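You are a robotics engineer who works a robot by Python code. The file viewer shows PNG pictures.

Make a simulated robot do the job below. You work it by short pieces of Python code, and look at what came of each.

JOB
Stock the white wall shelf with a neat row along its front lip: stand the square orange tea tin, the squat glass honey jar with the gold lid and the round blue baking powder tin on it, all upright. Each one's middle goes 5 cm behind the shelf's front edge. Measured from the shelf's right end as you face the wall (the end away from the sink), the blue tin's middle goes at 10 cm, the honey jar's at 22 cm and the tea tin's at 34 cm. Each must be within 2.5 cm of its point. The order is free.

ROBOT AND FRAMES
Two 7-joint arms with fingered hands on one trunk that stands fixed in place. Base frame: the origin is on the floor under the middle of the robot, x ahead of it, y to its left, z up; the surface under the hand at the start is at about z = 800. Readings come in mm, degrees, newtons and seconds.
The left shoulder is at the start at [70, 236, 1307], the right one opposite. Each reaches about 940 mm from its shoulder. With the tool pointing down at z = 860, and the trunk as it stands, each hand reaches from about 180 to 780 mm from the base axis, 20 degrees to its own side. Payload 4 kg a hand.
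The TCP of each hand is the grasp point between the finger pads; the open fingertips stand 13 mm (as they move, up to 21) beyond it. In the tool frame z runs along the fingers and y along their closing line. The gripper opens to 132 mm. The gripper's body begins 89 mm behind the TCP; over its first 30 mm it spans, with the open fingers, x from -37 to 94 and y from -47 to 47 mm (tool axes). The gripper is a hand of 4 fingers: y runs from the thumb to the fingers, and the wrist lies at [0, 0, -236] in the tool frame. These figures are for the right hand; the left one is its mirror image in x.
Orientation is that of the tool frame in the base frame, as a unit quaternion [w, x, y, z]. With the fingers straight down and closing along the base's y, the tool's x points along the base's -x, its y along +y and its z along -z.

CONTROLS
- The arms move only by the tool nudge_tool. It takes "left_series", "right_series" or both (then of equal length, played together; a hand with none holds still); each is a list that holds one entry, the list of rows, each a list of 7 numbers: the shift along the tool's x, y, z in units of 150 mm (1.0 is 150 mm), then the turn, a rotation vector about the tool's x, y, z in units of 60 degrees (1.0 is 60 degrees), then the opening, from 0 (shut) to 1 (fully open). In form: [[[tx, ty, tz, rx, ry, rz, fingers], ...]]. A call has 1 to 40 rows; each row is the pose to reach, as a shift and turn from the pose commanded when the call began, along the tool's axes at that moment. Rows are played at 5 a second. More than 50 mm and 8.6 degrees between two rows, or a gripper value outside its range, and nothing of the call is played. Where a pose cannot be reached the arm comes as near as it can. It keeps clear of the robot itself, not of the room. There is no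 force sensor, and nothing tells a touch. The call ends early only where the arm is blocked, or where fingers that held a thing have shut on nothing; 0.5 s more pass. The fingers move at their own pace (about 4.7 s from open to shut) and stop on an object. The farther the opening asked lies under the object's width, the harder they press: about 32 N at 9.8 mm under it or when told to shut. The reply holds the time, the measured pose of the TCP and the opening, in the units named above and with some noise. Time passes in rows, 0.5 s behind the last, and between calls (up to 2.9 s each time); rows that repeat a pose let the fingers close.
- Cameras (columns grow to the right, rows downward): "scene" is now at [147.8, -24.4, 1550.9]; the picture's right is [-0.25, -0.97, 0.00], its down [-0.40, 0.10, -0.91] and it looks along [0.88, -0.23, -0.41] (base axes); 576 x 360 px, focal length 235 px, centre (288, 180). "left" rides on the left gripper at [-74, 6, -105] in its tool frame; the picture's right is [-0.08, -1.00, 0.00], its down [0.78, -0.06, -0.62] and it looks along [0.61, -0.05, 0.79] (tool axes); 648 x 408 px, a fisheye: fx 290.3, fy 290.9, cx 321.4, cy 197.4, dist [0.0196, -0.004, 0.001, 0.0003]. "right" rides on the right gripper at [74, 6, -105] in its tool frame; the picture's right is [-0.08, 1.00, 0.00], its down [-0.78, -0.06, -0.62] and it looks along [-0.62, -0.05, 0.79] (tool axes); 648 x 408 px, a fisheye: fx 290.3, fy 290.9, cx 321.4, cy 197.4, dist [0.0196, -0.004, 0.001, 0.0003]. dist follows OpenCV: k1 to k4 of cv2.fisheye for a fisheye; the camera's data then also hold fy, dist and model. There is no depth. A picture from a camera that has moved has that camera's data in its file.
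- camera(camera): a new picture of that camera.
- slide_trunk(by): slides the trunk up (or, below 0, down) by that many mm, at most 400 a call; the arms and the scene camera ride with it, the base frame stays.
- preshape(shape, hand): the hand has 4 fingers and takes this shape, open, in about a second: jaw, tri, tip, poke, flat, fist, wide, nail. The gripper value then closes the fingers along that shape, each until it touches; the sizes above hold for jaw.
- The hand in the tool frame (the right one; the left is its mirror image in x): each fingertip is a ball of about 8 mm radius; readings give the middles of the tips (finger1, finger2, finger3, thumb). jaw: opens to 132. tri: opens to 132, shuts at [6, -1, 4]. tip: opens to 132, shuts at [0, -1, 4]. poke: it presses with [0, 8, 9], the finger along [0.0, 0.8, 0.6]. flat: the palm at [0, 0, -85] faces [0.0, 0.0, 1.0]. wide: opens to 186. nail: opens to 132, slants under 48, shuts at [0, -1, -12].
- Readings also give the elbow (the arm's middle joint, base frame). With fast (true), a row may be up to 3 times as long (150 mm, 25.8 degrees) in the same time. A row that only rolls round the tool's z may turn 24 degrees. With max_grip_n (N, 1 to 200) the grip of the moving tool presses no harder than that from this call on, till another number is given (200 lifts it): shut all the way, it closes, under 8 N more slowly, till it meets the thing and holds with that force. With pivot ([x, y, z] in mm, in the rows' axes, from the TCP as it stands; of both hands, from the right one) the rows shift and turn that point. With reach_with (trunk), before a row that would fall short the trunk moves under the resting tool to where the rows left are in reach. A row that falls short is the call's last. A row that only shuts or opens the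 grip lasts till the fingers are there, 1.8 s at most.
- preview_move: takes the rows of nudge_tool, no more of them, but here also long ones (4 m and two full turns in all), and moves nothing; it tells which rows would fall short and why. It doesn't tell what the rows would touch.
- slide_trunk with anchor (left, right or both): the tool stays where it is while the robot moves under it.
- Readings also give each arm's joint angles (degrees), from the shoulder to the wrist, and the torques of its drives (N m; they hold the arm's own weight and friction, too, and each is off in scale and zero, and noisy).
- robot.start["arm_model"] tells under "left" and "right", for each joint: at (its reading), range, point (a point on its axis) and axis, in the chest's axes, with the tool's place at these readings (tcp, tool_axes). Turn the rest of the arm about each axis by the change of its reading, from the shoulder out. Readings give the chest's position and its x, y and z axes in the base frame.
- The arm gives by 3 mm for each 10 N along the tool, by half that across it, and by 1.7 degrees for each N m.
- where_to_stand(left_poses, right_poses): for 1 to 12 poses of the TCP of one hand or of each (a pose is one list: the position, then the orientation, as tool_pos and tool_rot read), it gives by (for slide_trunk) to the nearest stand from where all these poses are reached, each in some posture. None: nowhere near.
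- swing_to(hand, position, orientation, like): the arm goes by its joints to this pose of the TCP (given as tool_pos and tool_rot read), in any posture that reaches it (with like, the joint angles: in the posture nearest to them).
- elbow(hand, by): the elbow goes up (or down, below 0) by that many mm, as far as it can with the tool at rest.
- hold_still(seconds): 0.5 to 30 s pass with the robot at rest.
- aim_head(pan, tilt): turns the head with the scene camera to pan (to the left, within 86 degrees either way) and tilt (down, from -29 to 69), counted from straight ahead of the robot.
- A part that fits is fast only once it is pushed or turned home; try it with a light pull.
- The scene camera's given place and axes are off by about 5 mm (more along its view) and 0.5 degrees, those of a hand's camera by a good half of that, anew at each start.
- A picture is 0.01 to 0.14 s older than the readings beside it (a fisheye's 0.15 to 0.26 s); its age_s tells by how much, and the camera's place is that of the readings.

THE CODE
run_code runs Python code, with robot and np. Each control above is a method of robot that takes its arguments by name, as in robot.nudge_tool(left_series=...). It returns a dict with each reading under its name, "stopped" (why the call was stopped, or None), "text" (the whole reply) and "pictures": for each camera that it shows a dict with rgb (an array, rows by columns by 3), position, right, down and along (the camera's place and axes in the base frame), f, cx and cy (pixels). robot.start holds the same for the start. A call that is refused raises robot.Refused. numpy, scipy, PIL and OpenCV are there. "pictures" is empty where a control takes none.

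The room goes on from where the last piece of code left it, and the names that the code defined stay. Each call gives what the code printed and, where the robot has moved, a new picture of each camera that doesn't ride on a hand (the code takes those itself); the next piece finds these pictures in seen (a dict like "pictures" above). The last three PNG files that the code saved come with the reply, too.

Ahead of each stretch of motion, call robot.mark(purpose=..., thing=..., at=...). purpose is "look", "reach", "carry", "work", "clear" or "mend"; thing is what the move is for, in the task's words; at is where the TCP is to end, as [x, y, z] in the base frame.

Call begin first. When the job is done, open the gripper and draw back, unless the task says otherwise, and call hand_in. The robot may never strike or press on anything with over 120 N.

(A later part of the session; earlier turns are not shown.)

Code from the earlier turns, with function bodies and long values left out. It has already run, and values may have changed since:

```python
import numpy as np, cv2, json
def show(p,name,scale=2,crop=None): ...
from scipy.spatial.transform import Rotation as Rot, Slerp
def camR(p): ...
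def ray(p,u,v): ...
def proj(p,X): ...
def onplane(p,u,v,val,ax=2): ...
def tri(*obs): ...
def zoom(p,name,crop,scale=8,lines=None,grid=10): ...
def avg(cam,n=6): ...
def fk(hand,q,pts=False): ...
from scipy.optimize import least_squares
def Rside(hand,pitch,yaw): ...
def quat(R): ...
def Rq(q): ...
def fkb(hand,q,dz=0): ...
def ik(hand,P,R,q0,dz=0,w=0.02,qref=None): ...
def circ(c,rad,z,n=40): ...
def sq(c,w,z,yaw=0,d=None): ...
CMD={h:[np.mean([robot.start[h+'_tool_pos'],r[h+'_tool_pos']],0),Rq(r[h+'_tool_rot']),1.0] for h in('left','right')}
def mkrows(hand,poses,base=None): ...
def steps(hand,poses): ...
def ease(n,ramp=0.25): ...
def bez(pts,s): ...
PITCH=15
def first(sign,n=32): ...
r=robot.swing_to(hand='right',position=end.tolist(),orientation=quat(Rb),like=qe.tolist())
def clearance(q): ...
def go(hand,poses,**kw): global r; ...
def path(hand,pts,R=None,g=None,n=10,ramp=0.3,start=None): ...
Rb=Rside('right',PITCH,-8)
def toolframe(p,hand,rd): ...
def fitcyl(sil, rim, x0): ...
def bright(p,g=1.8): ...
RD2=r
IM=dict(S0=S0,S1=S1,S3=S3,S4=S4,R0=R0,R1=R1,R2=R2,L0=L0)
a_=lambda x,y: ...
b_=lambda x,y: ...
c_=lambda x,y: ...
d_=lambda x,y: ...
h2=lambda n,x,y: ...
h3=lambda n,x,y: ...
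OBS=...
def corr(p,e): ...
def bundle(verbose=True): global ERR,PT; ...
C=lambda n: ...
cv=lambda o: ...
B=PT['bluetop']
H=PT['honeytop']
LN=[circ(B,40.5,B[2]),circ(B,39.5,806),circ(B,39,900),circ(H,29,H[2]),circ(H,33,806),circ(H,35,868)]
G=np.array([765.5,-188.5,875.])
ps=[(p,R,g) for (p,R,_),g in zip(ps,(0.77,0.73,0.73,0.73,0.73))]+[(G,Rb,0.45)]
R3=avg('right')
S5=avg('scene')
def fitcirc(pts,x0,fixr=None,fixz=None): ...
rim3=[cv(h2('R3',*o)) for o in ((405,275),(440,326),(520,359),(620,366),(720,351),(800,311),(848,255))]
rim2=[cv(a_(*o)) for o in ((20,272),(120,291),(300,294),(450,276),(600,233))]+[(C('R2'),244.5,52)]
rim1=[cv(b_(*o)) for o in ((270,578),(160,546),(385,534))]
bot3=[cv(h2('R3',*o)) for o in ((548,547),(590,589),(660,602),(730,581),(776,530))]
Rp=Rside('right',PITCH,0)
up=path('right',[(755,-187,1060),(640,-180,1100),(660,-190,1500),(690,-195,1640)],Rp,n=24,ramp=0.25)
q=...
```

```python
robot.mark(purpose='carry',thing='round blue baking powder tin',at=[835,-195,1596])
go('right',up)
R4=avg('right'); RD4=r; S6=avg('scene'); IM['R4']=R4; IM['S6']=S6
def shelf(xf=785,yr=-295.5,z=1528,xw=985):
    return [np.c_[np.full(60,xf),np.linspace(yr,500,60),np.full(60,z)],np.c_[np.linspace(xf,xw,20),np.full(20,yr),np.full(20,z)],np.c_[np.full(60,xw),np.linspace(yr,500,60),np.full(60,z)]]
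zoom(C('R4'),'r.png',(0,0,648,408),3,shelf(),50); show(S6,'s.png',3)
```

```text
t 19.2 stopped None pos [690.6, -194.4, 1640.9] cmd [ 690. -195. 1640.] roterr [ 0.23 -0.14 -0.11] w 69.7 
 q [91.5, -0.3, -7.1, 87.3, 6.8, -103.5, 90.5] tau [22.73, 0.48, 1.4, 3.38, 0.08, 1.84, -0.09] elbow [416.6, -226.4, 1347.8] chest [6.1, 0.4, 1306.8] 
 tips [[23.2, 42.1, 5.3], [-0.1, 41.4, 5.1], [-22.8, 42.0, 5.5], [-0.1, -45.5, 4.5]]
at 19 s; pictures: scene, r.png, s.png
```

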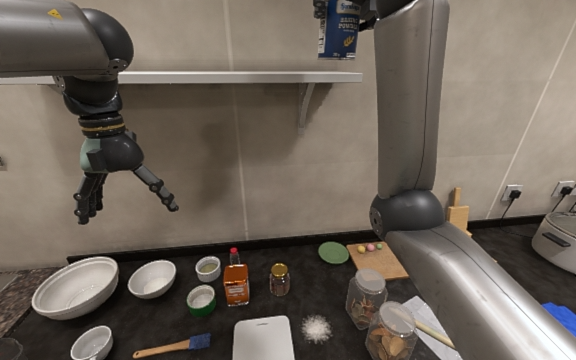

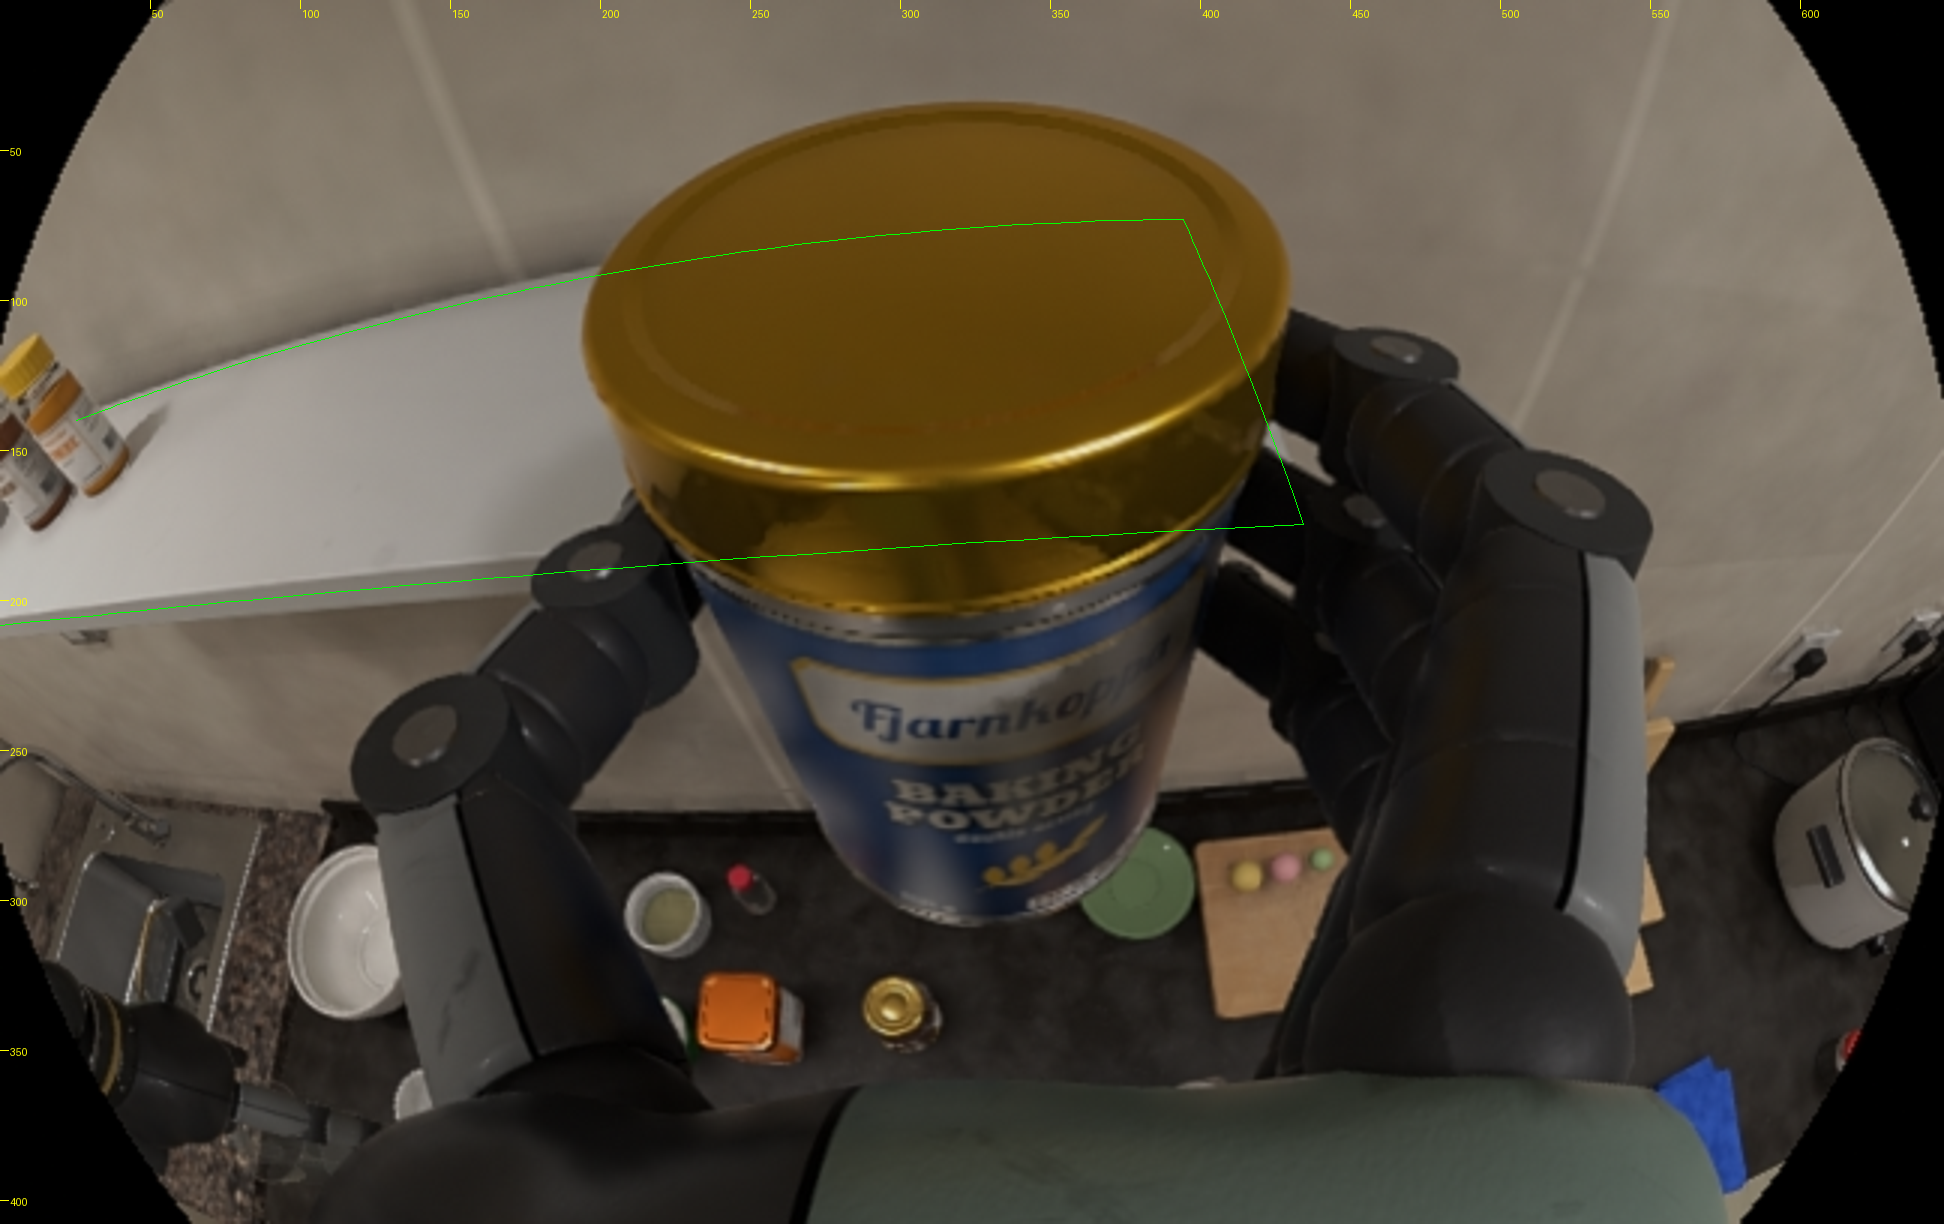

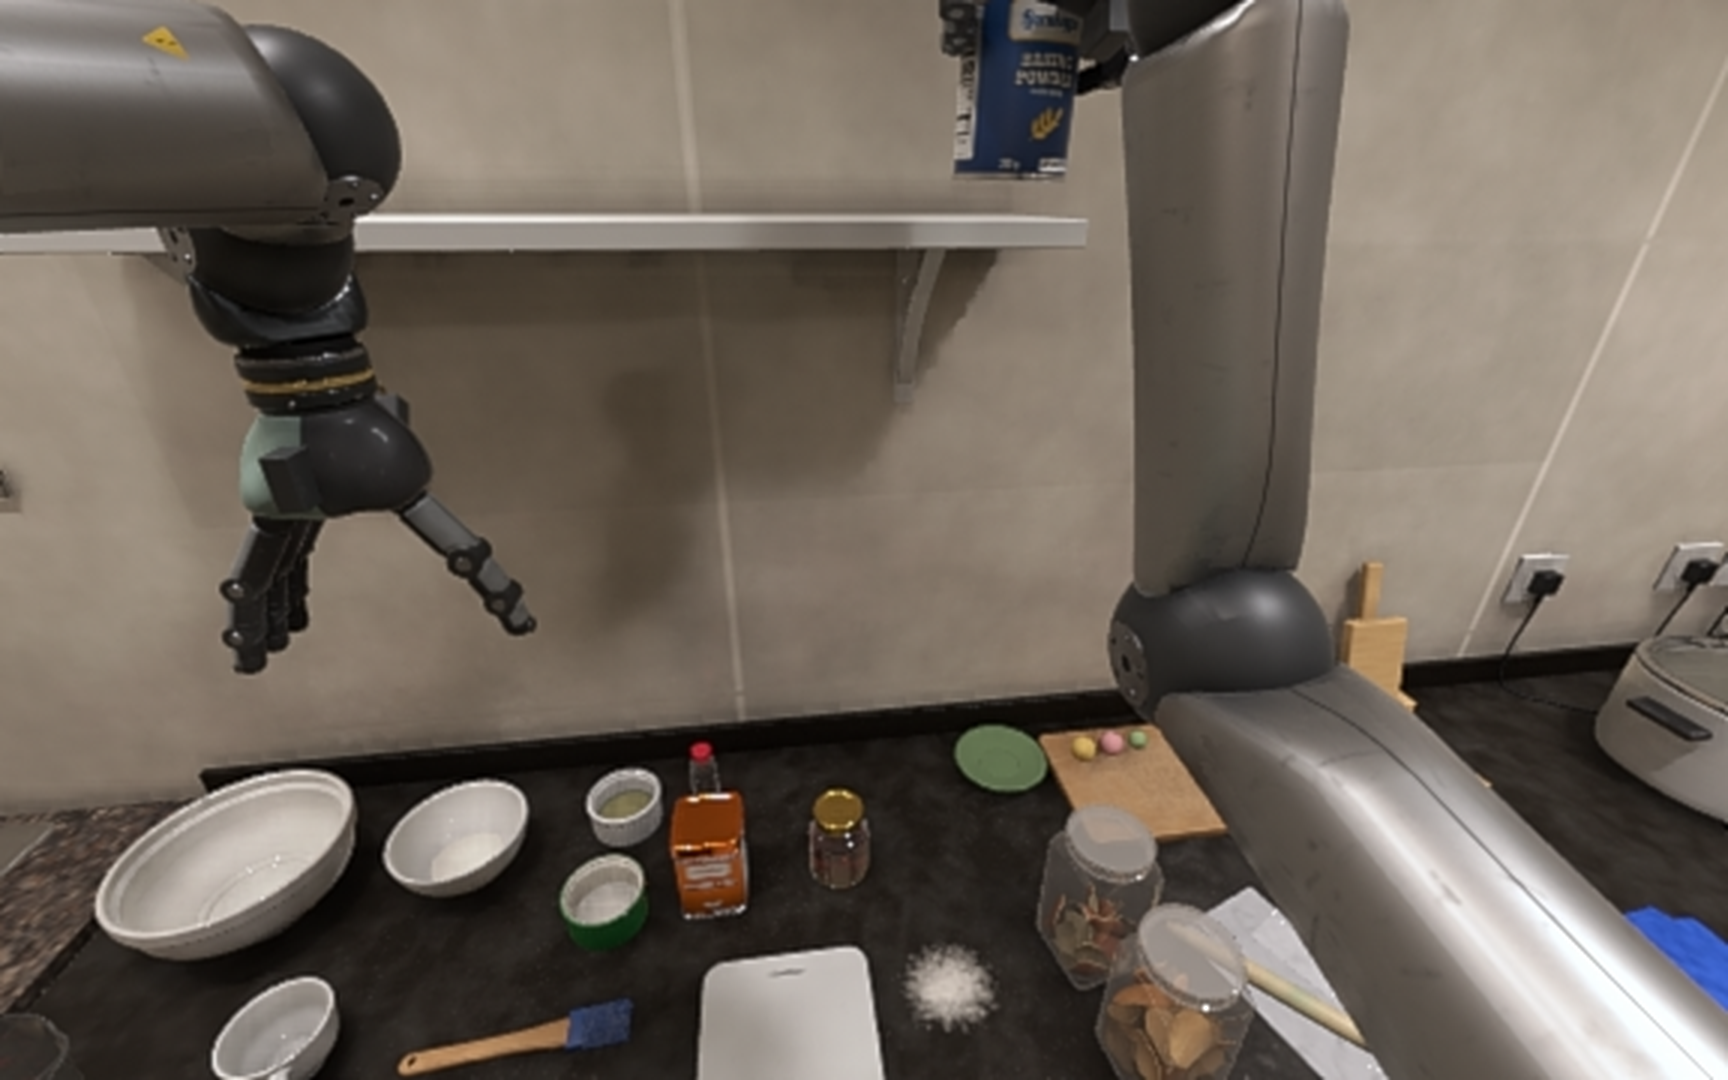

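```python
zoom(S6,'a.png',(300,0,380,90),12)
zoom(bright(R4,1.3),'b.png',(180,20,450,320),4)
zoom(bright(R3,1.3),'c.png',(180,10,450,310),4)
```

```text
at 19 s; pictures: a.png, b.png, c.png
```

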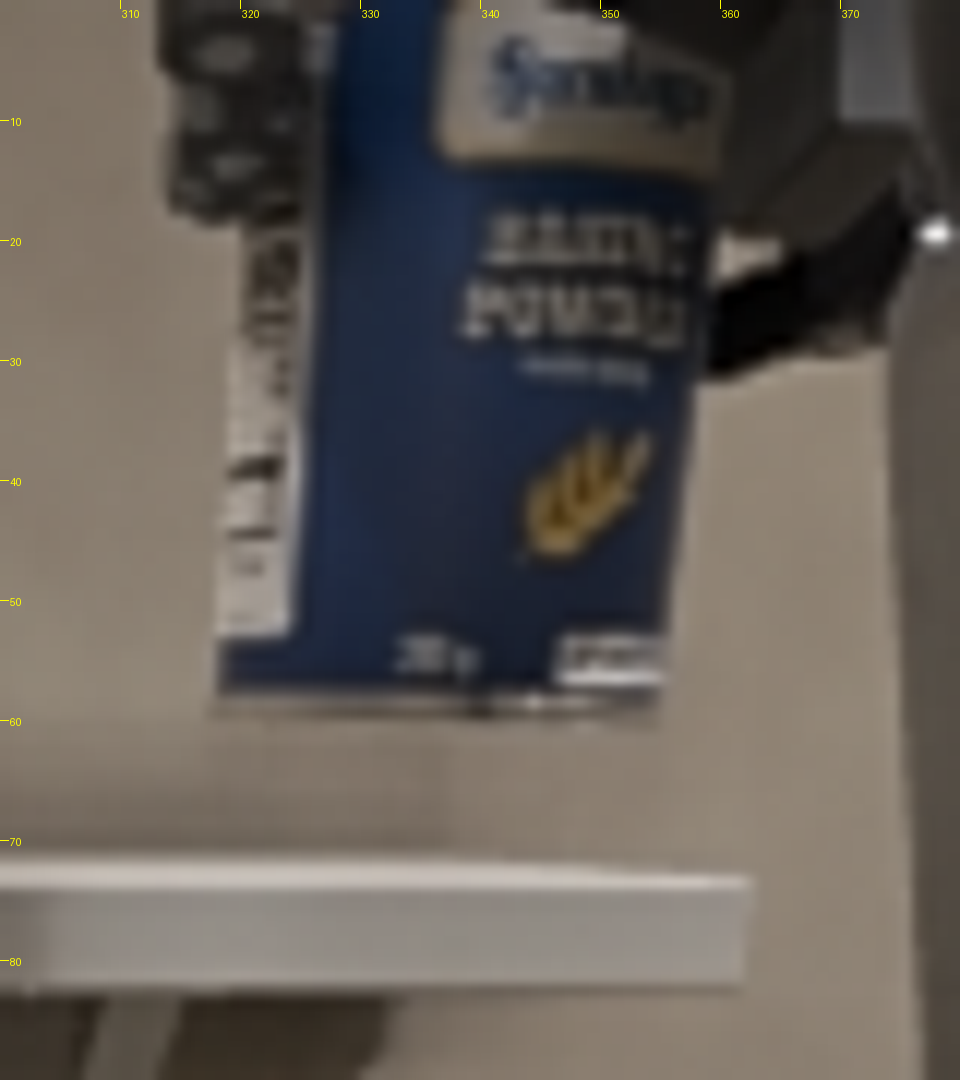

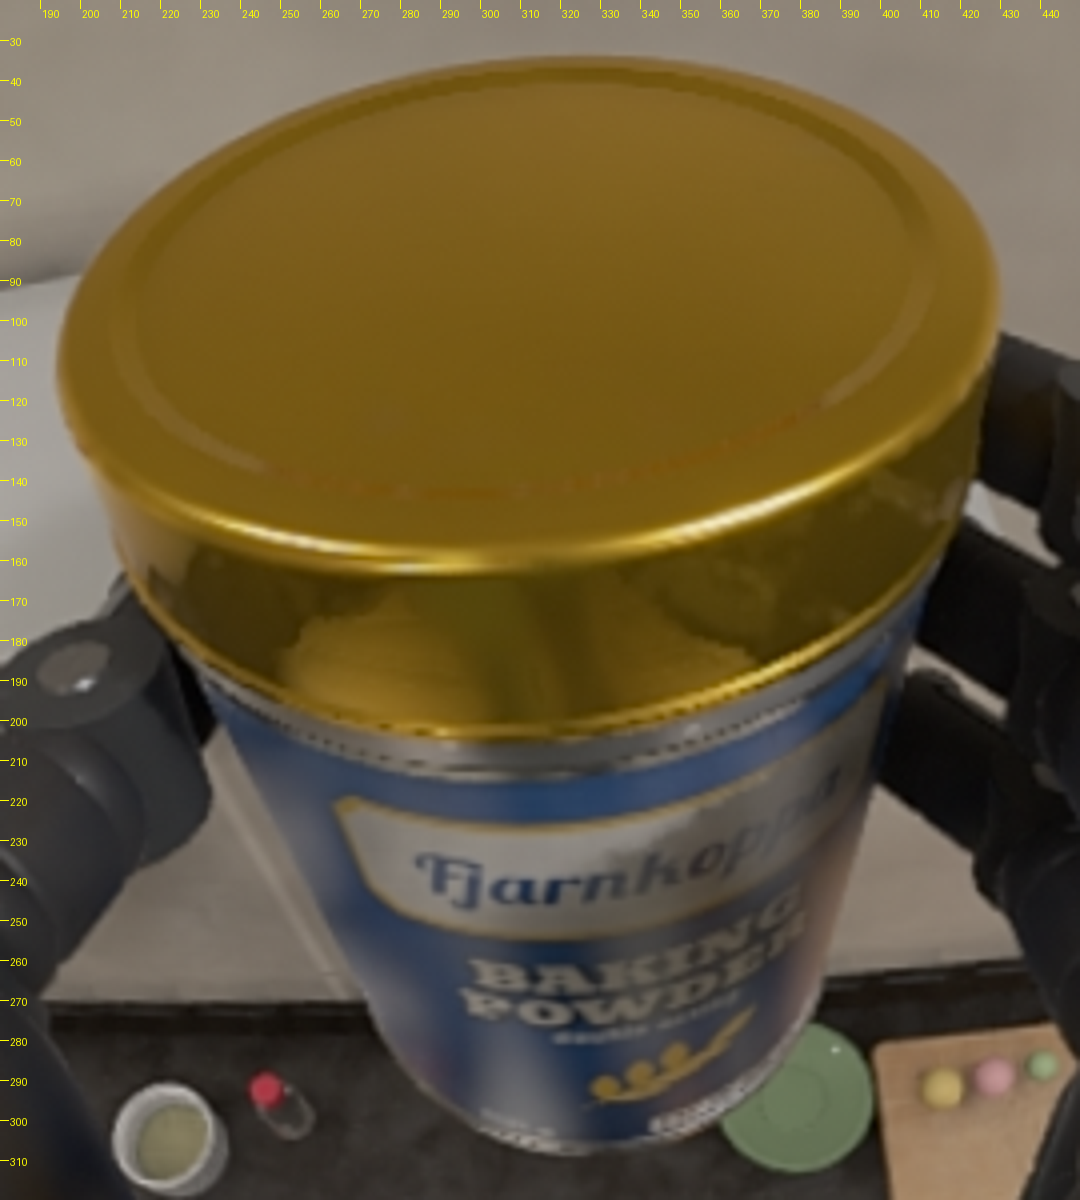

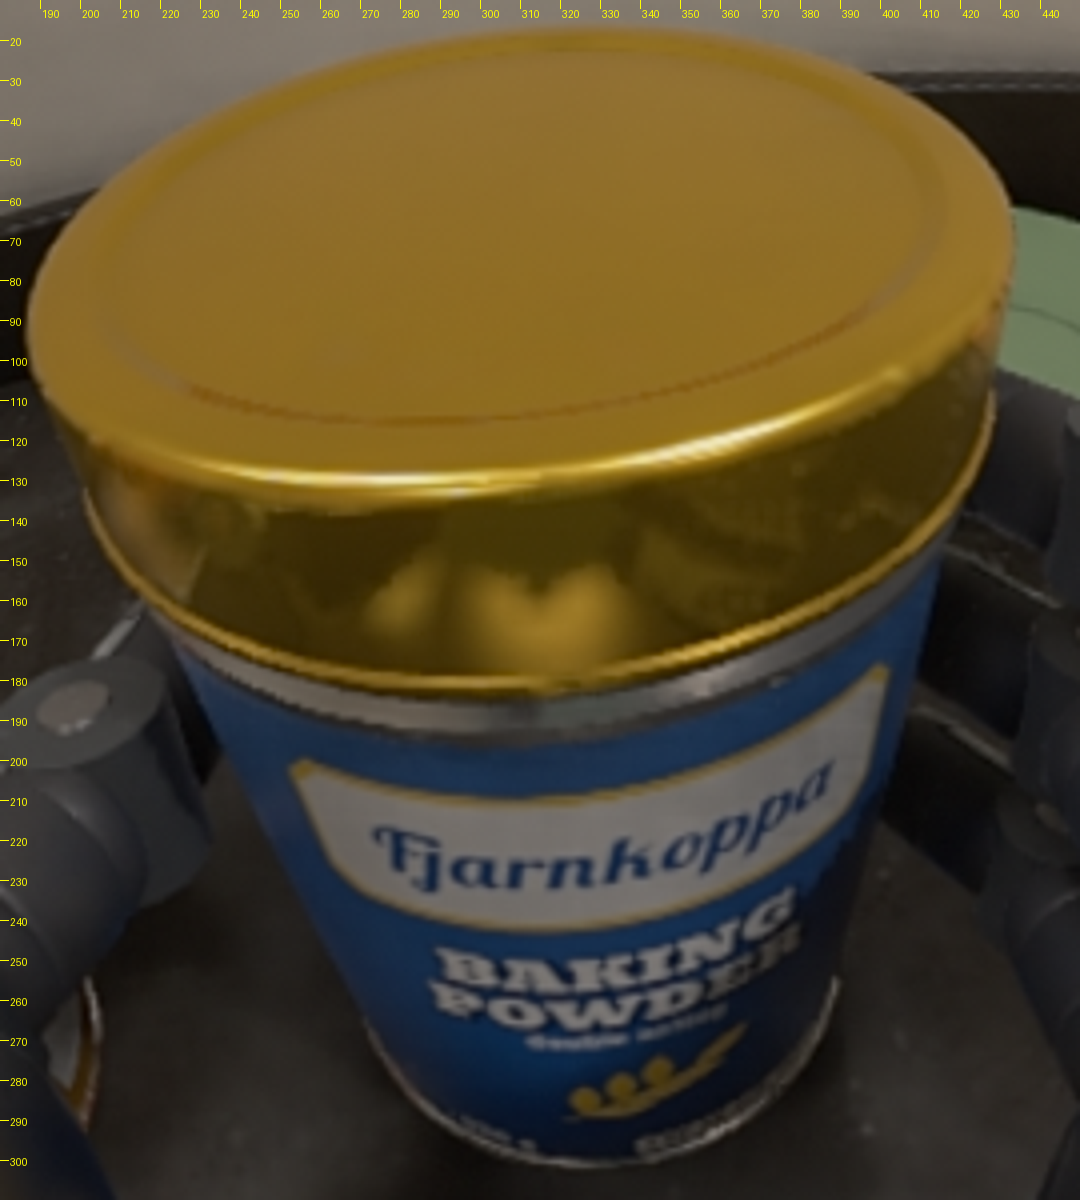

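```python
e_=lambda x,y:('R4',180+x/4,20+y/4); f_=lambda x,y:('R3',180+x/4,10+y/4); g_=lambda x,y:('S6',300+x/12,y/12)
for n,(u,v) in dict(yellow=(943,1089),pink=(995,1078),green=(1043,1066),cap=(266,1090),board=(876,1046)).items(): OBS[n].append(e_(u,v))
OBS['honeytop'].append(h3('R4',893,1006))
OBS['tile1shelf']=[h3('R4',519,279),h3('S6',694,213),h3('S1',679,550),h3('S0',588,246)]
OBS['tile2cross']=[h3('R4',1585,267),h3('S3',1216,243)]
OBS['plug1']=[h3('R4',1811,660),h3('S6',1546,584),h3('S0',1409,575),h2('R0',111,549),h3('S1',1562,901)]
OBS['presstop']=[h3('R4',1662,661),h3('S6',1373,565),h3('S0',1261,567),h2('R0',215,594),h3('S1',1377,883)]
bundle(['bluetop','honeytop','yellow','cap','tile1','tile2','tile1shelf','tile2cross','plug1','presstop','paper','brushhole'])
def cpts(c,ax,h,rad,n=720):
    ax=np.array([ax[0],ax[1],1.]);ax/=np.linalg.norm(ax);e1=np.cross([0,1,0],ax);e1/=np.linalg.norm(e1);e2=np.cross(ax,e1);a=np.linspace(0,2*np.pi,n)[:,None]
    return c+ax*h+rad*(np.cos(a)*e1+np.sin(a)*e2)
def dcurve(o,Q):
    p,u,v=o; q=proj(p,Q); d=np.linalg.norm(q-[u,v],axis=1); i=min(np.argmin(d),len(q)-2); t=q[i+1]-q[i]; t/=np.linalg.norm(t); w=np.array([u,v])-q[i]; return t[0]*w[1]-t[1]*w[0]
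def dsil(o,c,ax,rad):
    p,u,v=o; oo,d=ray(p,u,v); n=np.cross(d,[ax[0],ax[1],1.]); n/=np.linalg.norm(n); return (abs(n@(c-oo))-rad)*p['f']/np.linalg.norm(c+[0,0,50]-oo)
D=[dict(top=[b_(270,267),b_(90,405),b_(447,400),c_(925,752),c_(806,650),c_(1045,650)],rim=[a_(20,272),a_(120,291),a_(300,294),a_(450,276),a_(600,233),b_(270,576)],sil=[a_(20,510),a_(85,780),a_(655,450),a_(625,720),b_(122,560),b_(430,560)],bot=[a_(350,1022),a_(180,985),a_(540,966),b_(280,802),c_(893,378)]),
dict(top=[f_(*o) for o in((27,330),(103,187),(300,77),(590,26),(870,75),(1013,245))],rim=[f_(*o) for o in((95,520),(200,630),(480,686),(730,648),(900,560),(990,420))],sil=[f_(*o) for o in((222,762),(340,980),(935,600),(850,915))],bot=[f_(*o) for o in((400,1080),(500,1149),(610,1165),(730,1134),(825,1030))]),
dict(top=[e_(*o) for o in((56,370),(80,275),(300,118),(590,55),(880,128),(999,290))],rim=[e_(*o) for o in((135,595),(280,700),(500,738),(730,692),(890,600))],sil=[e_(*o) for o in((218,725),(350,980),(900,690),(835,950))]+[g_(*o) for o in((239,240),(217,660),(719,230),(664,620))],bot=[e_(*o) for o in((400,1070),(480,1133),(580,1156),(700,1130),(800,1040))]+[g_(300,718),g_(480,720),g_(600,720)])]
D=[{k:[cv(o) for o in v] for k,v in d.items()} for d in D]
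def f(x):
    rb,rbot,rl,rt,h1,h2_=x[:6]; out=[]
    for j,d in enumerate(D):
        c=x[6+5*j:9+5*j]; ax=x[9+5*j:11+5*j]/100
        out+=[dcurve(o,cpts(c,ax,h2_,rt)) for o in d['top']]+[dcurve(o,cpts(c,ax,h1,rl)) for o in d['rim']]+[dsil(o,c,ax,rb) for o in d['sil']]
        for o in d['bot']:
            if o[0].get('model')=='fisheye': out.append(dcurve(o,cpts(c,ax,0,rbot)))
            else: out.append((onplane(*o,c[0],0)[2]-c[2])/2)
    return np.r_[out,x[9:11]*50,(rbot-rb-0.7)*3]
s=least_squares(f,[38,38.5,39,39,108,120, 765,-188,808,.1,.1, 765,-188,808,.1,.1, 690,-195,1566,.1,.1],x_scale=1,diff_step=None)
print(s.x[:6],s.x[6:].reshape(3,5),s.fun.round(1)); TINFIT=s.x
# shelf
fr=[h3('R4',20,610),h3('R4',200,586),h3('R4',400,566),h3('R4',540,553),g_(100,887),g_(700,890),('S1',275,189.0),('S1',340,188.7)]
frb=[h3('R4',20,633),h3('R4',200,616),h3('R4',400,600),h3('R4',520,590),g_(100,994),g_(700,988),('S1',275,196.3),('S1',340,195.0)]
def fs(x):
    xf,z,th,yr,k=x; Y=np.linspace(-400,700,500)
    out=[dcurve(cv(o),np.c_[xf+k*Y/1000,Y,Y*0+z]) for o in fr]+[dcurve(cv(o),np.c_[xf+k*Y/1000,Y,Y*0+z-th]) for o in frb]
    for o in (('S0',325.9,84.6),('S1',344.4,188.6),g_(752,887)): out+=list(proj(C(o[0]),[xf+k*yr/1000,yr,z])[0]-o[1:])
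    X=np.linspace(780,990,100); out.append(dcurve(cv(e_(985,505)),np.c_[X,X*0+yr,X*0+z]))
    return out
s=least_squares(fs,[785,1528,20,-295,0.1]); print(s.x,s.fun.round(1)); SH=s.x
```

```text
{'S': array([ 1.38 , -0.594,  3.289,  0.298, -0.038, -0.18 ]), 'R': array([-0.995,  2.884, -0.335,  0.156, -0.012, -0.132]), 'L': array([-0.027,  0.86 , -0.585, -0.09 ,  0.053, -0.054])}
yellow [ 887.9 -438.5  832.6] [0.3 0.3 0.3 0.2 0.4 0.2 0.2]
cap [899.4 102.1 879.2] [0.8 0.4 0.4 0.4 0.8 0.3]
bluetop [ 769.6 -188.9  928.2] [0.1 0.  0.1]
honeytop [760.2 -70.  900.2] [0.2 0.8 1.1 0.9 0.8]
tile1 [986.9  50.  853.2] [0.6 0.6 0.3 1.5 0.2 0.7]
tile2 [ 986.8 -547.   855.3] [0.5 0.5 0.2 0.3 0.1 0.1]
brushhole [590.6 354.3 810. ] [0.3 1.1 0.4]
paper [ 661.5 -551.5  808.8] [0.1 0.1 0.3 0.6]
tile1shelf [ 992.8   51.8 1532.1] [0.2 0.2 0.4 0.4]
tile2cross [ 999.4 -556.3 1501.4] [0. 0.]
plug1 [  979.5 -1230.8   996.1] [0.8 0.2 0.2 0.4 0.2]
presstop [ 977.5 -900.5 1054. ] [0.4 0.3 0.5 0.4 0.3]
[ 39.436  39.908  40.978  40.167 111.631 127.489] [[ 769.428 -189.309  805.344   -0.       0.   ]
 [ 769.631 -187.833  804.122   -0.014    0.377]
 [ 694.298 -190.364 1560.901    0.214   -0.725]] [-1.7  1.7 -1.   0.2  0.9  0.7 -0.6 -0.2  0.1  0.1 -0.1  2.  -1.8 -0.6
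  0.1  0.2  1.6 -0.8 -1.8  0.5 -0.2  1.   0.4 -0.1  0.  -0.3 -0.1  0.3
 -0.2 -0.4  0.  -0.5  0.3  0.4 -0.2  1.3  0.9  0.4 -0.8 -0.3 -0.9 -0.8
  0.8  0.9 -0.8  0.4 -1.   1.4  0.1  0.4  0.5  0.1  0.6 -0.5 -0.4 -0.
  0.6 -0.5  0.9 -0.7 -0.9  0.3 -0.3  0.4  0.2 -0.2 -0.5 -0.4 -0.9 -1.
 -0.9 -0.   0.  -0.7]
[ 794.816 1528.635   20.338 -298.302    2.693] [-0.1  0.6  0.1  0.   0.2 -0.  -0.1 -0.6 -0.5 -0.  -0.1  0.2 -0.   0.2
 -0.1  0.1 -0.5  0.3 -0.4 -0.5 -0.4  0.2 -0.5]
at 19 s; pictures: none, as the robot has not moved
```

```python
T=np.array([841,-202.5,1607.])
robot.mark(purpose='carry',thing='round blue baking powder tin',at=T.tolist())
ps=path('right',[(800,-201,1642),(843,-202.5,1645),T+[0,0,4]],n=8,ramp=0.35)+[(T,Rp,0.45)]
print([p[0].round().tolist() for p in ps])
go('right',ps)
R5=avg('right'); RD5=r; S7=avg('scene'); IM['R5']=R5; IM['S7']=S7
LN=shelf(794.5,-298.5,1528.6,993)+[circ((844.5,-198.5),40,1528.6),circ((844.5,-198.5),40.2,1528.6+127.5)]
zoom(C('R5'),'r.png',(0,0,648,408),3,LN,50); zoom(C('S7'),'s.png',(270,0,380,90),12)
```

```text
[[696.0, -195.0, 1640.0], [713.0, -196.0, 1640.0], [741.0, -198.0, 1641.0], [773.0, -199.0, 1641.0], [805.0, -201.0, 1639.0], [833.0, -202.0, 1631.0], [841.0, -202.0, 1617.0], [841.0, -202.0, 1611.0], [841.0, -202.0, 1607.0]]
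t 21.4 stopped None pos [839.6, -201.7, 1612.5] cmd [ 841.  -202.5 1607. ] roterr [-0.07 -0.46  0.09] w 69.7 
 q [95.2, -2.6, -3.0, 57.5, 6.6, -77.0, 87.1] tau [19.79, 0.14, 0.35, 3.06, 0.11, -0.52, 0.09] elbow [411.2, -219.5, 1368.7] chest [4.4, 0.4, 1308.3] 
 tips [[23.2, 42.1, 5.3], [-0.1, 41.4, 5.1], [-22.8, 42.0, 5.5], [-0.1, -45.5, 4.5]]
at 21 s; pictures: scene, r.png, s.png
```

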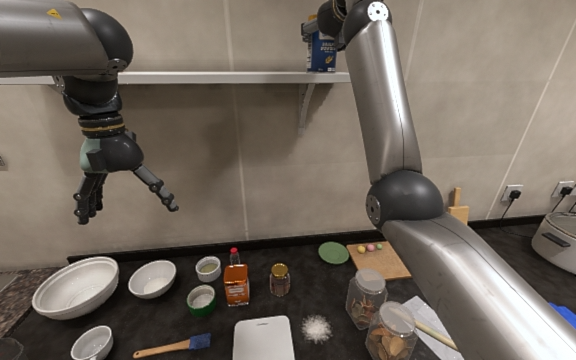

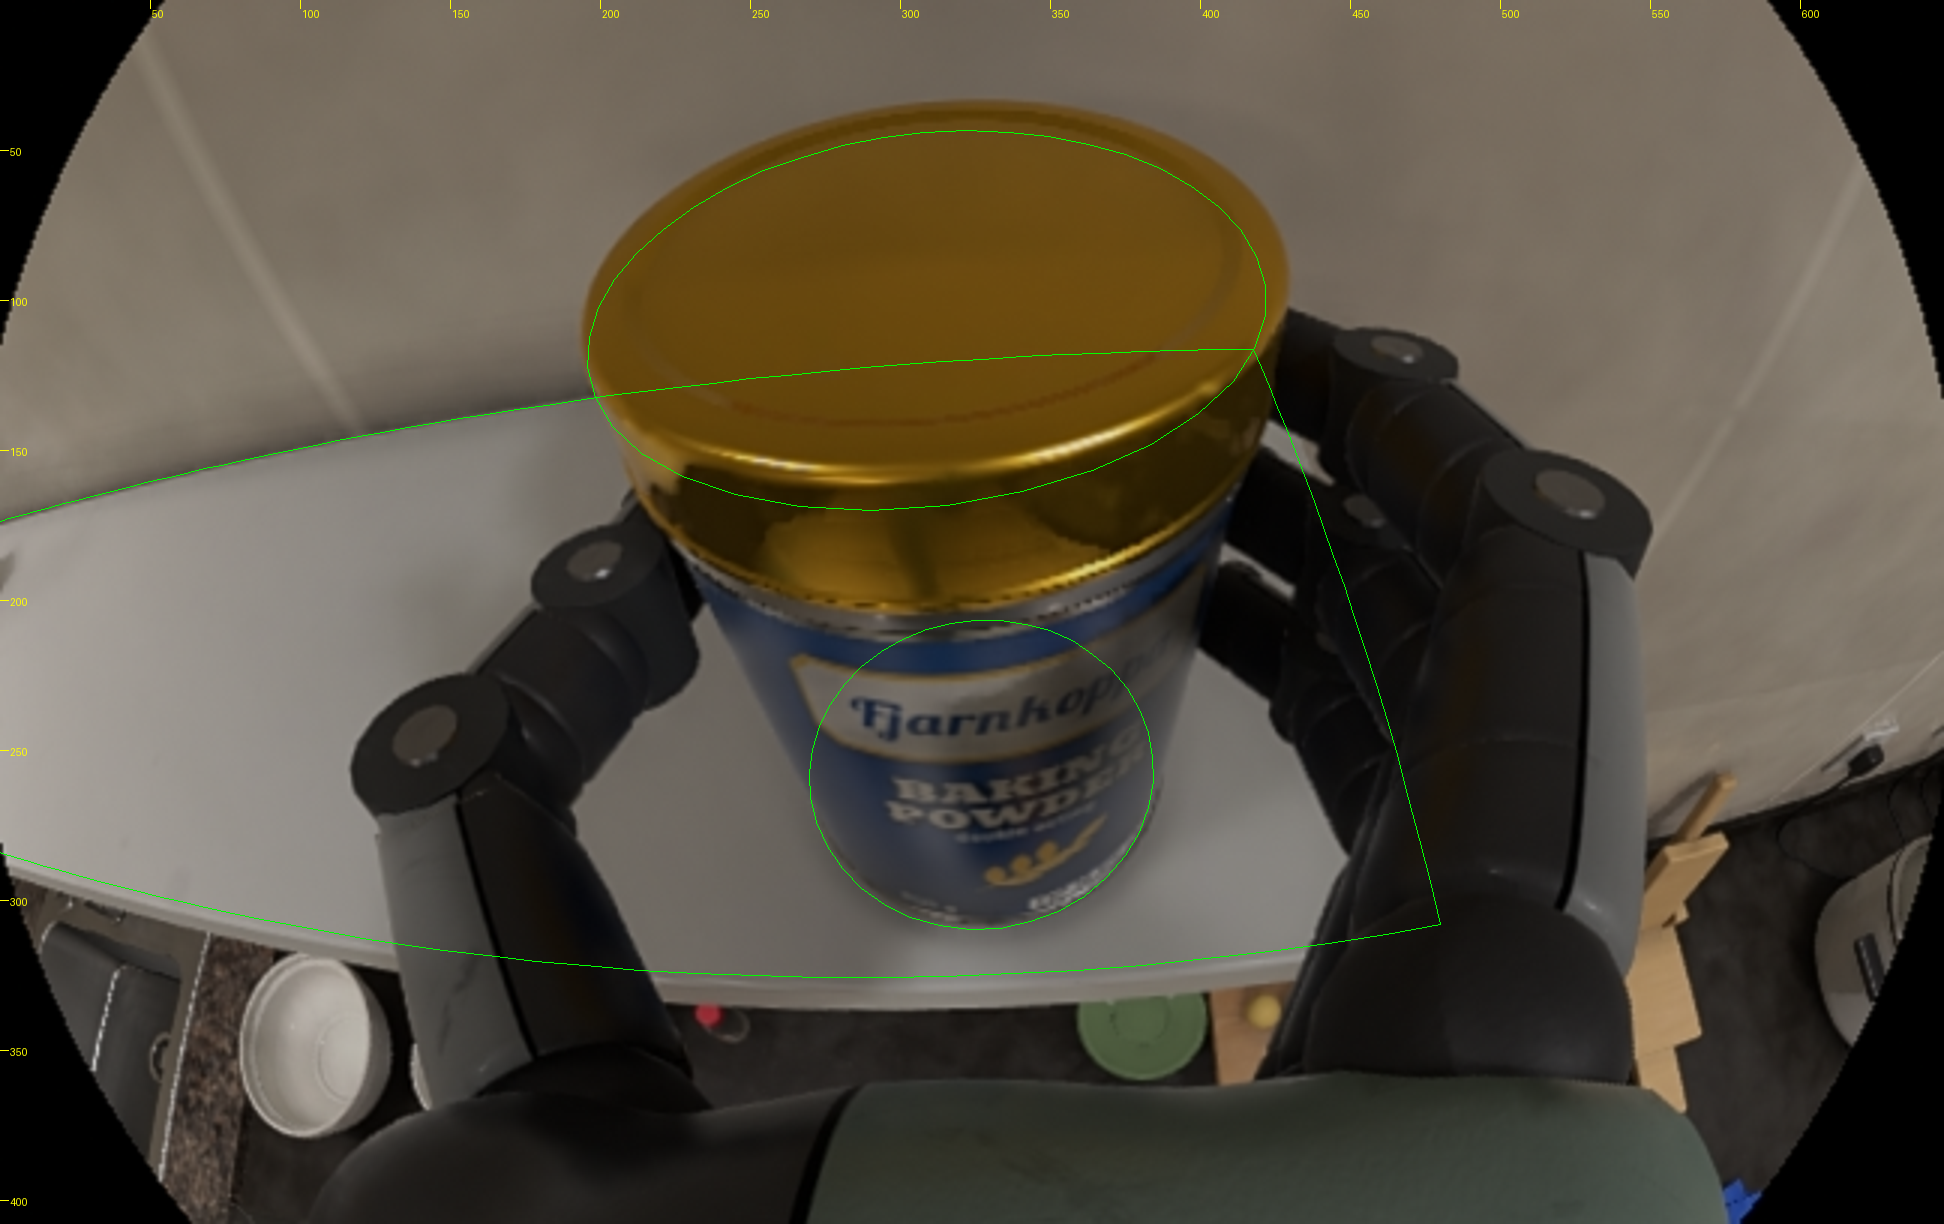

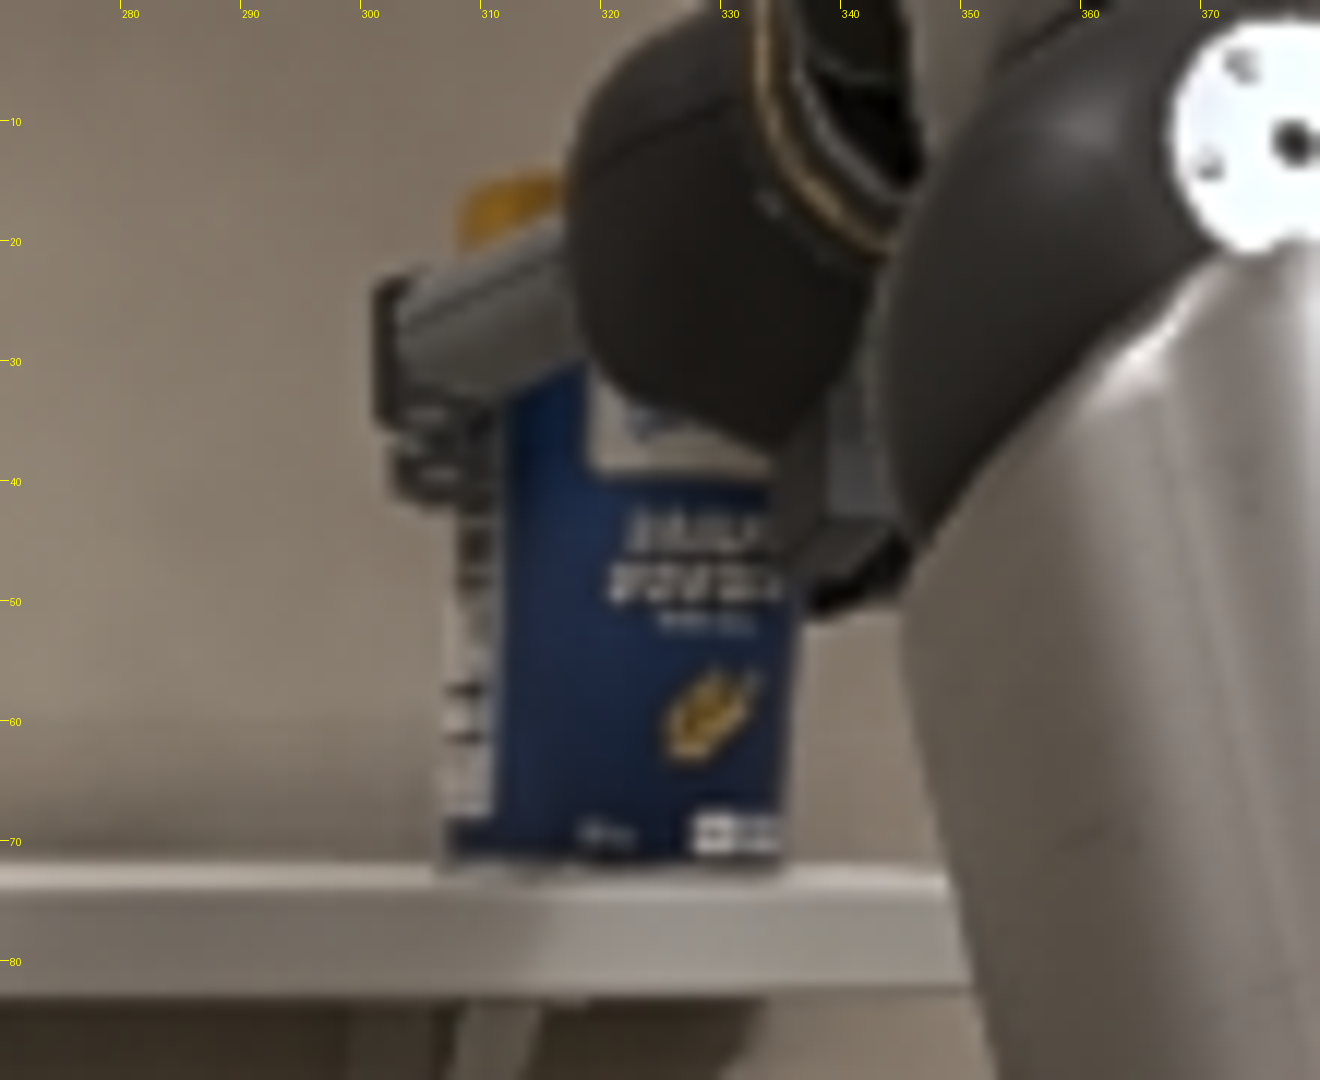

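```python
for nm,rd,pts in (('R2',RD2,dict(k1=(1078/2,338/2,34),k2=(990/2,240/2,32),t1=(271/2,497/2,11),t2=(335/2,378/2,9))),('R2',RD2,dict(k1=(530.4,166.5,34),k2=(506.8,120.5,32),t1=(297/2,484/2,11),t2=(310/2,381/2,9))),('R4',RD4,dict(k1=(1569/3,494/3,34),k2=(1395/3,349/3,32),t1=(424/3,735/3,11),t2=(594/3,561/3,9)))):
    Tt=toolframe(C(nm),'right',rd); print({k:onplane(Tt,u,v,x,0).round(1).tolist() for k,(u,v,x) in pts.items()})
robot.mark(purpose='clear',thing='round blue baking powder tin',at=[720,-200,1600])
Rh=Rside('right',PITCH,0)
preH=np.array([695,-72,866.])
def spline(hand,way,n,R=None,g=None,start=None,ramp=0.2,turn=(0,1),rad=60):
    # polyline with rounded corners, eased in time
    p0,R0_,g0=start or CMD[hand]; R=R0_ if R is None else R; g=g0 if g is None else g
    W=[np.array(p0,float)]+[np.array(w,float) for w in way]; Cc=[W[0]]; rads=rad if hasattr(rad,'__len__') else [rad]*len(W)
    for k,(a,b,c) in enumerate(zip(W,W[1:],W[2:])):
        la,lc=np.linalg.norm(a-b),np.linalg.norm(c-b)
        ra=min(rads[k],la*(1 if k==0 else .5)); rc=min(rads[k],lc*(1 if k==len(W)-3 else .5))
        Cc+=[bez([b+(a-b)*ra/la,b,b+(c-b)*rc/lc],s) for s in np.linspace(0,1,40)]
    Cc=np.array(Cc+[W[-1]]); L=np.r_[0,np.cumsum(np.linalg.norm(np.diff(Cc,axis=0),axis=1)+1e-9)]
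    sl=Slerp([0,1],Rot.from_matrix([R0_,R])); out=[]
    for s in ease(n,ramp):
        s=min(s,1); t=np.clip((s-turn[0])/(turn[1]-turn[0]),0,1)
        out.append((np.array([np.interp(s*L[-1],L,Cc[:,k]) for k in range(3)]),sl(t).as_matrix(),g0+(g-g0)*t))
    return out
op=(T,Rp,0.75)
back=spline('right',[(740,-202.5,1614)],5,start=op,ramp=0.4)
down=spline('right',[(690,-200,1612),(680,-90,1200),(665,-72,900),preH],22,Rh,0.75,start=back[-1],rad=[50,150,40])
print(steps('right',[op]+back+down),robot.preview_move(right_series=[mkrows('right',[op]+back+down)])['text'])
go('right',[op]+back)
R6=avg('right',3); RD6=r; IM['R6']=R6
zoom(C('R6'),'r.png',(0,0,648,408),3,LN,50)
```

```text
{'k1': [34.0, 62.3, -51.0], 'k2': [32.0, 68.3, -13.4], 't1': [11.0, -65.0, -51.0], 't2': [9.0, -69.2, -13.2]}
{'k1': [34.0, 59.9, -49.6], 'k2': [32.0, 74.0, -13.5], 't1': [11.0, -60.6, -47.8], 't2': [9.0, -76.1, -13.6]}
{'k1': [34.0, 55.1, -48.6], 'k2': [32.0, 53.5, -11.4], 't1': [11.0, -63.0, -48.9], 't2': [9.0, -53.4, -13.8]}
(np.float64(45.40175903247523), np.float64(0.0)) every row is in reach
right fingertips at the last pose, as now bent (base frame): [[706.0, -114.0, 887.0], [700.0, -114.0, 865.0], [694.0, -114.0, 842.0], [699.0, -27.0, 865.0]]
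t 24.3 stopped None pos [738.7, -201.4, 1614.5] cmd [ 740.  -202.5 1614. ] roterr [ 0.16 -0.05 -0.02] w 99.3 
 q [88.5, -0.4, -6.6, 82.7, 10.0, -95.9, 86.8] tau [22.64, -0.17, 1.75, 3.16, -0.09, 0.88, -0.15] elbow [418.4, -228.8, 1330.8] chest [5.7, -0.6, 1306.6] 
 tips [[22.2, 56.9, 4.4], [-0.7, 55.8, 5.8], [-23.4, 57.3, 6.4], [0.1, -58.9, 4.0]]
at 24 s; pictures: scene, r.png
```

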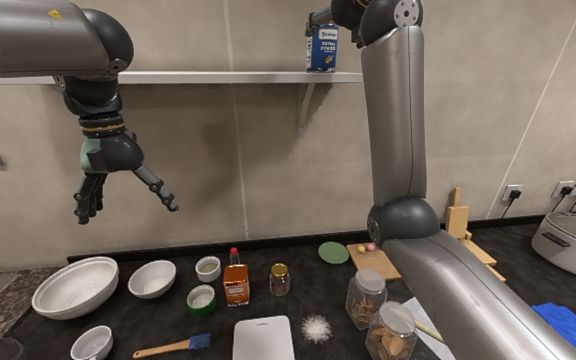

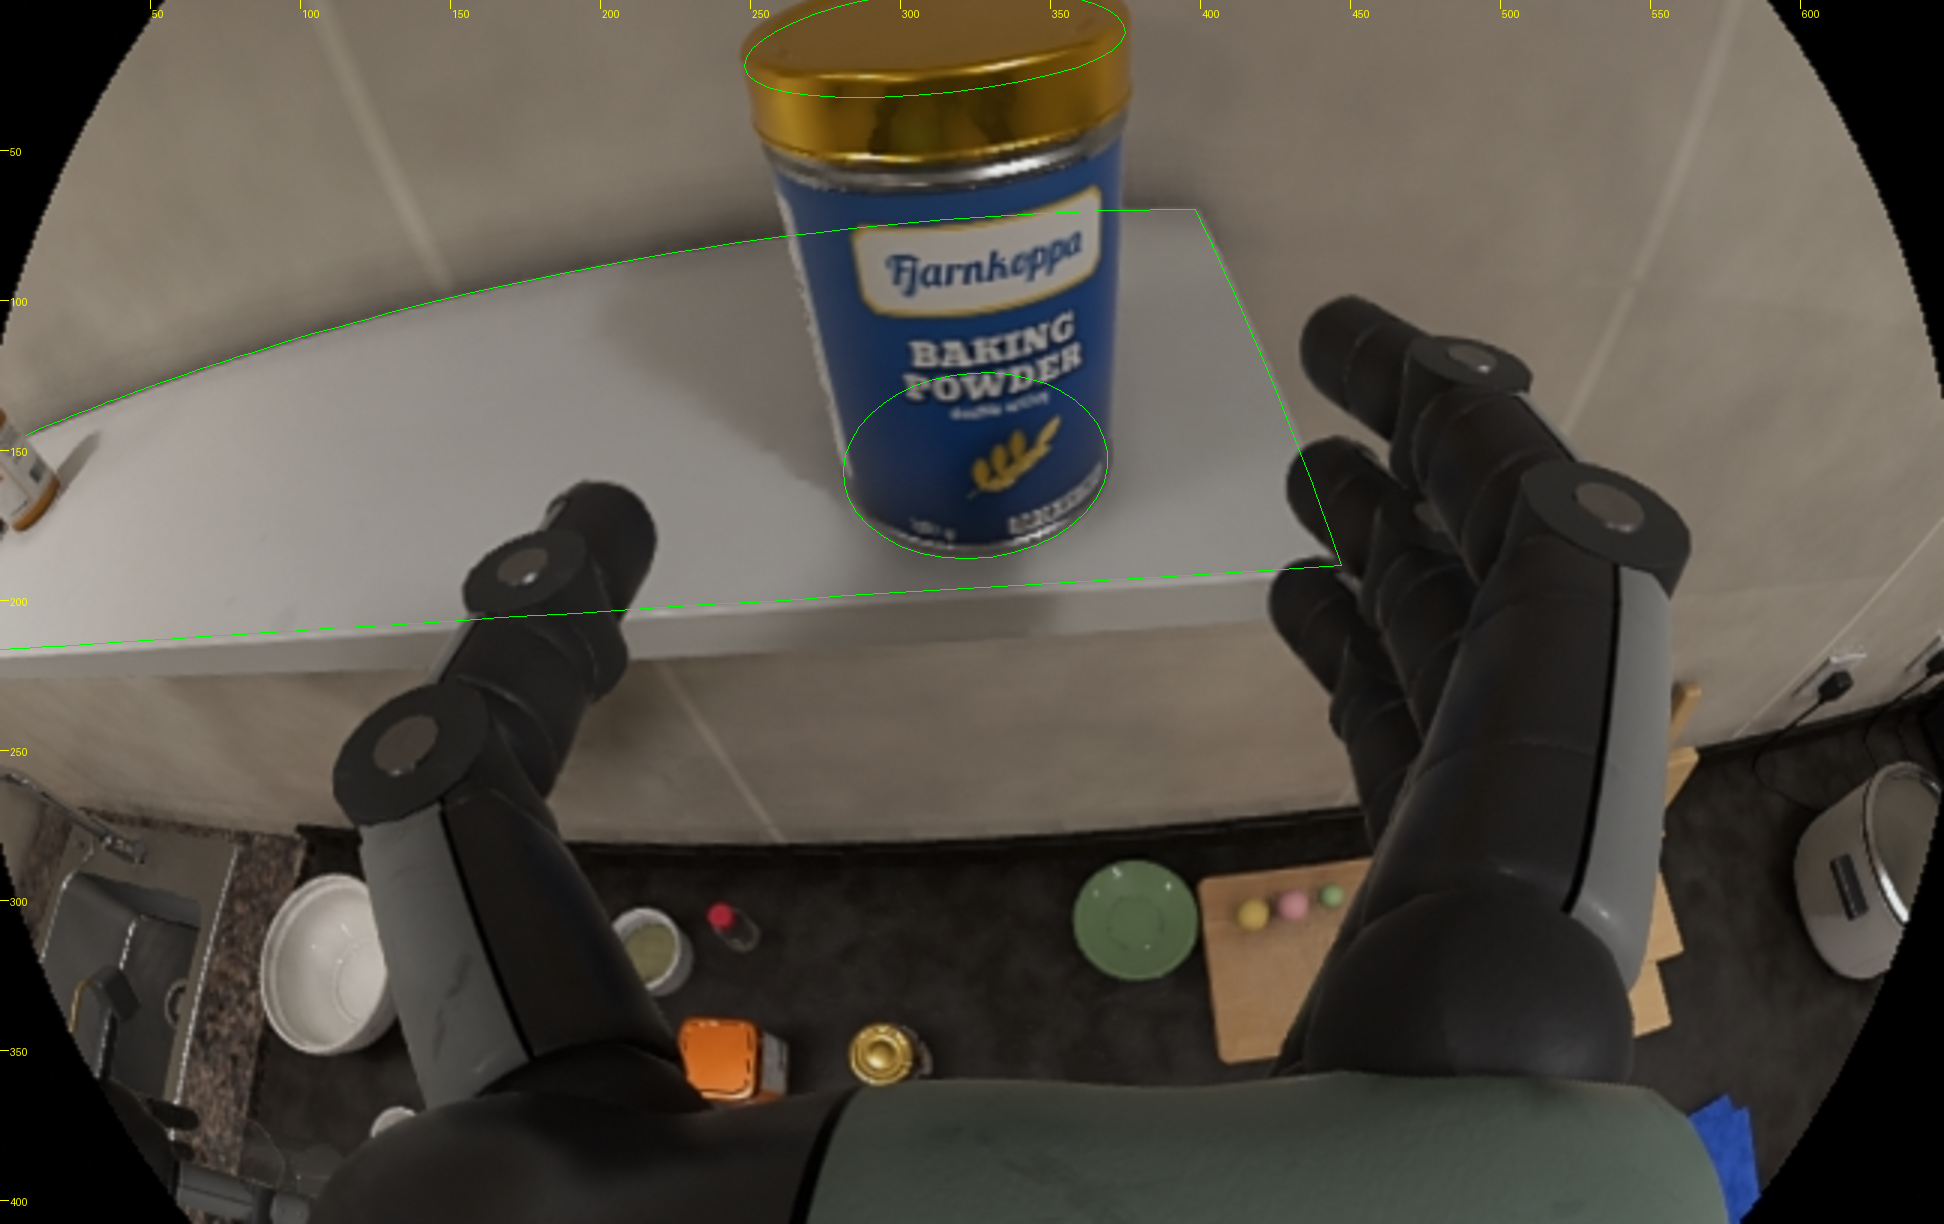

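```python
robot.mark(purpose='reach',thing='squat glass honey jar with the gold lid',at=[763,-70,850])
down=spline('right',[(700,-198,1608),(690,-90,1200),(670,-72,900),preH],22,Rh,0.72,rad=[60,150,40])
go('right',down)
R7=avg('right'); RD7=r; IM['R7']=R7; S8=avg('scene'); IM['S8']=S8
H=PT['honeytop']
LNH=[circ(H,29,H[2]),circ(H,33,806),circ(H,35,868)]
zoom(bright(C('R7'),1.4),'r.png',(0,0,648,408),3,None,50); zoom(bright(C('R7'),1.4),'b.png',(230,10,410,220),6,LNH); zoom(S8,'s.png',(180,220,380,360),6)
```

```text
t 29.7 stopped None pos [696.2, -72.1, 867.0] cmd [695. -72. 866.] roterr [ 0.16 -0.05 -0.02] w 95.0 
 q [49.1, 21.1, -104.9, 77.4, 53.6, -50.8, 150.1] tau [17.53, -0.49, 7.55, 3.5, 1.32, 0.4, -0.06] elbow [318.7, -330.2, 1082.6] chest [5.5, 0.1, 1305.9] 
 tips [[23.3, 54.7, 5.3], [0.1, 55.9, 5.4], [-22.7, 56.2, 5.0], [0.4, -58.0, 4.3]]
at 30 s; pictures: scene, r.png, b.png, s.png
```

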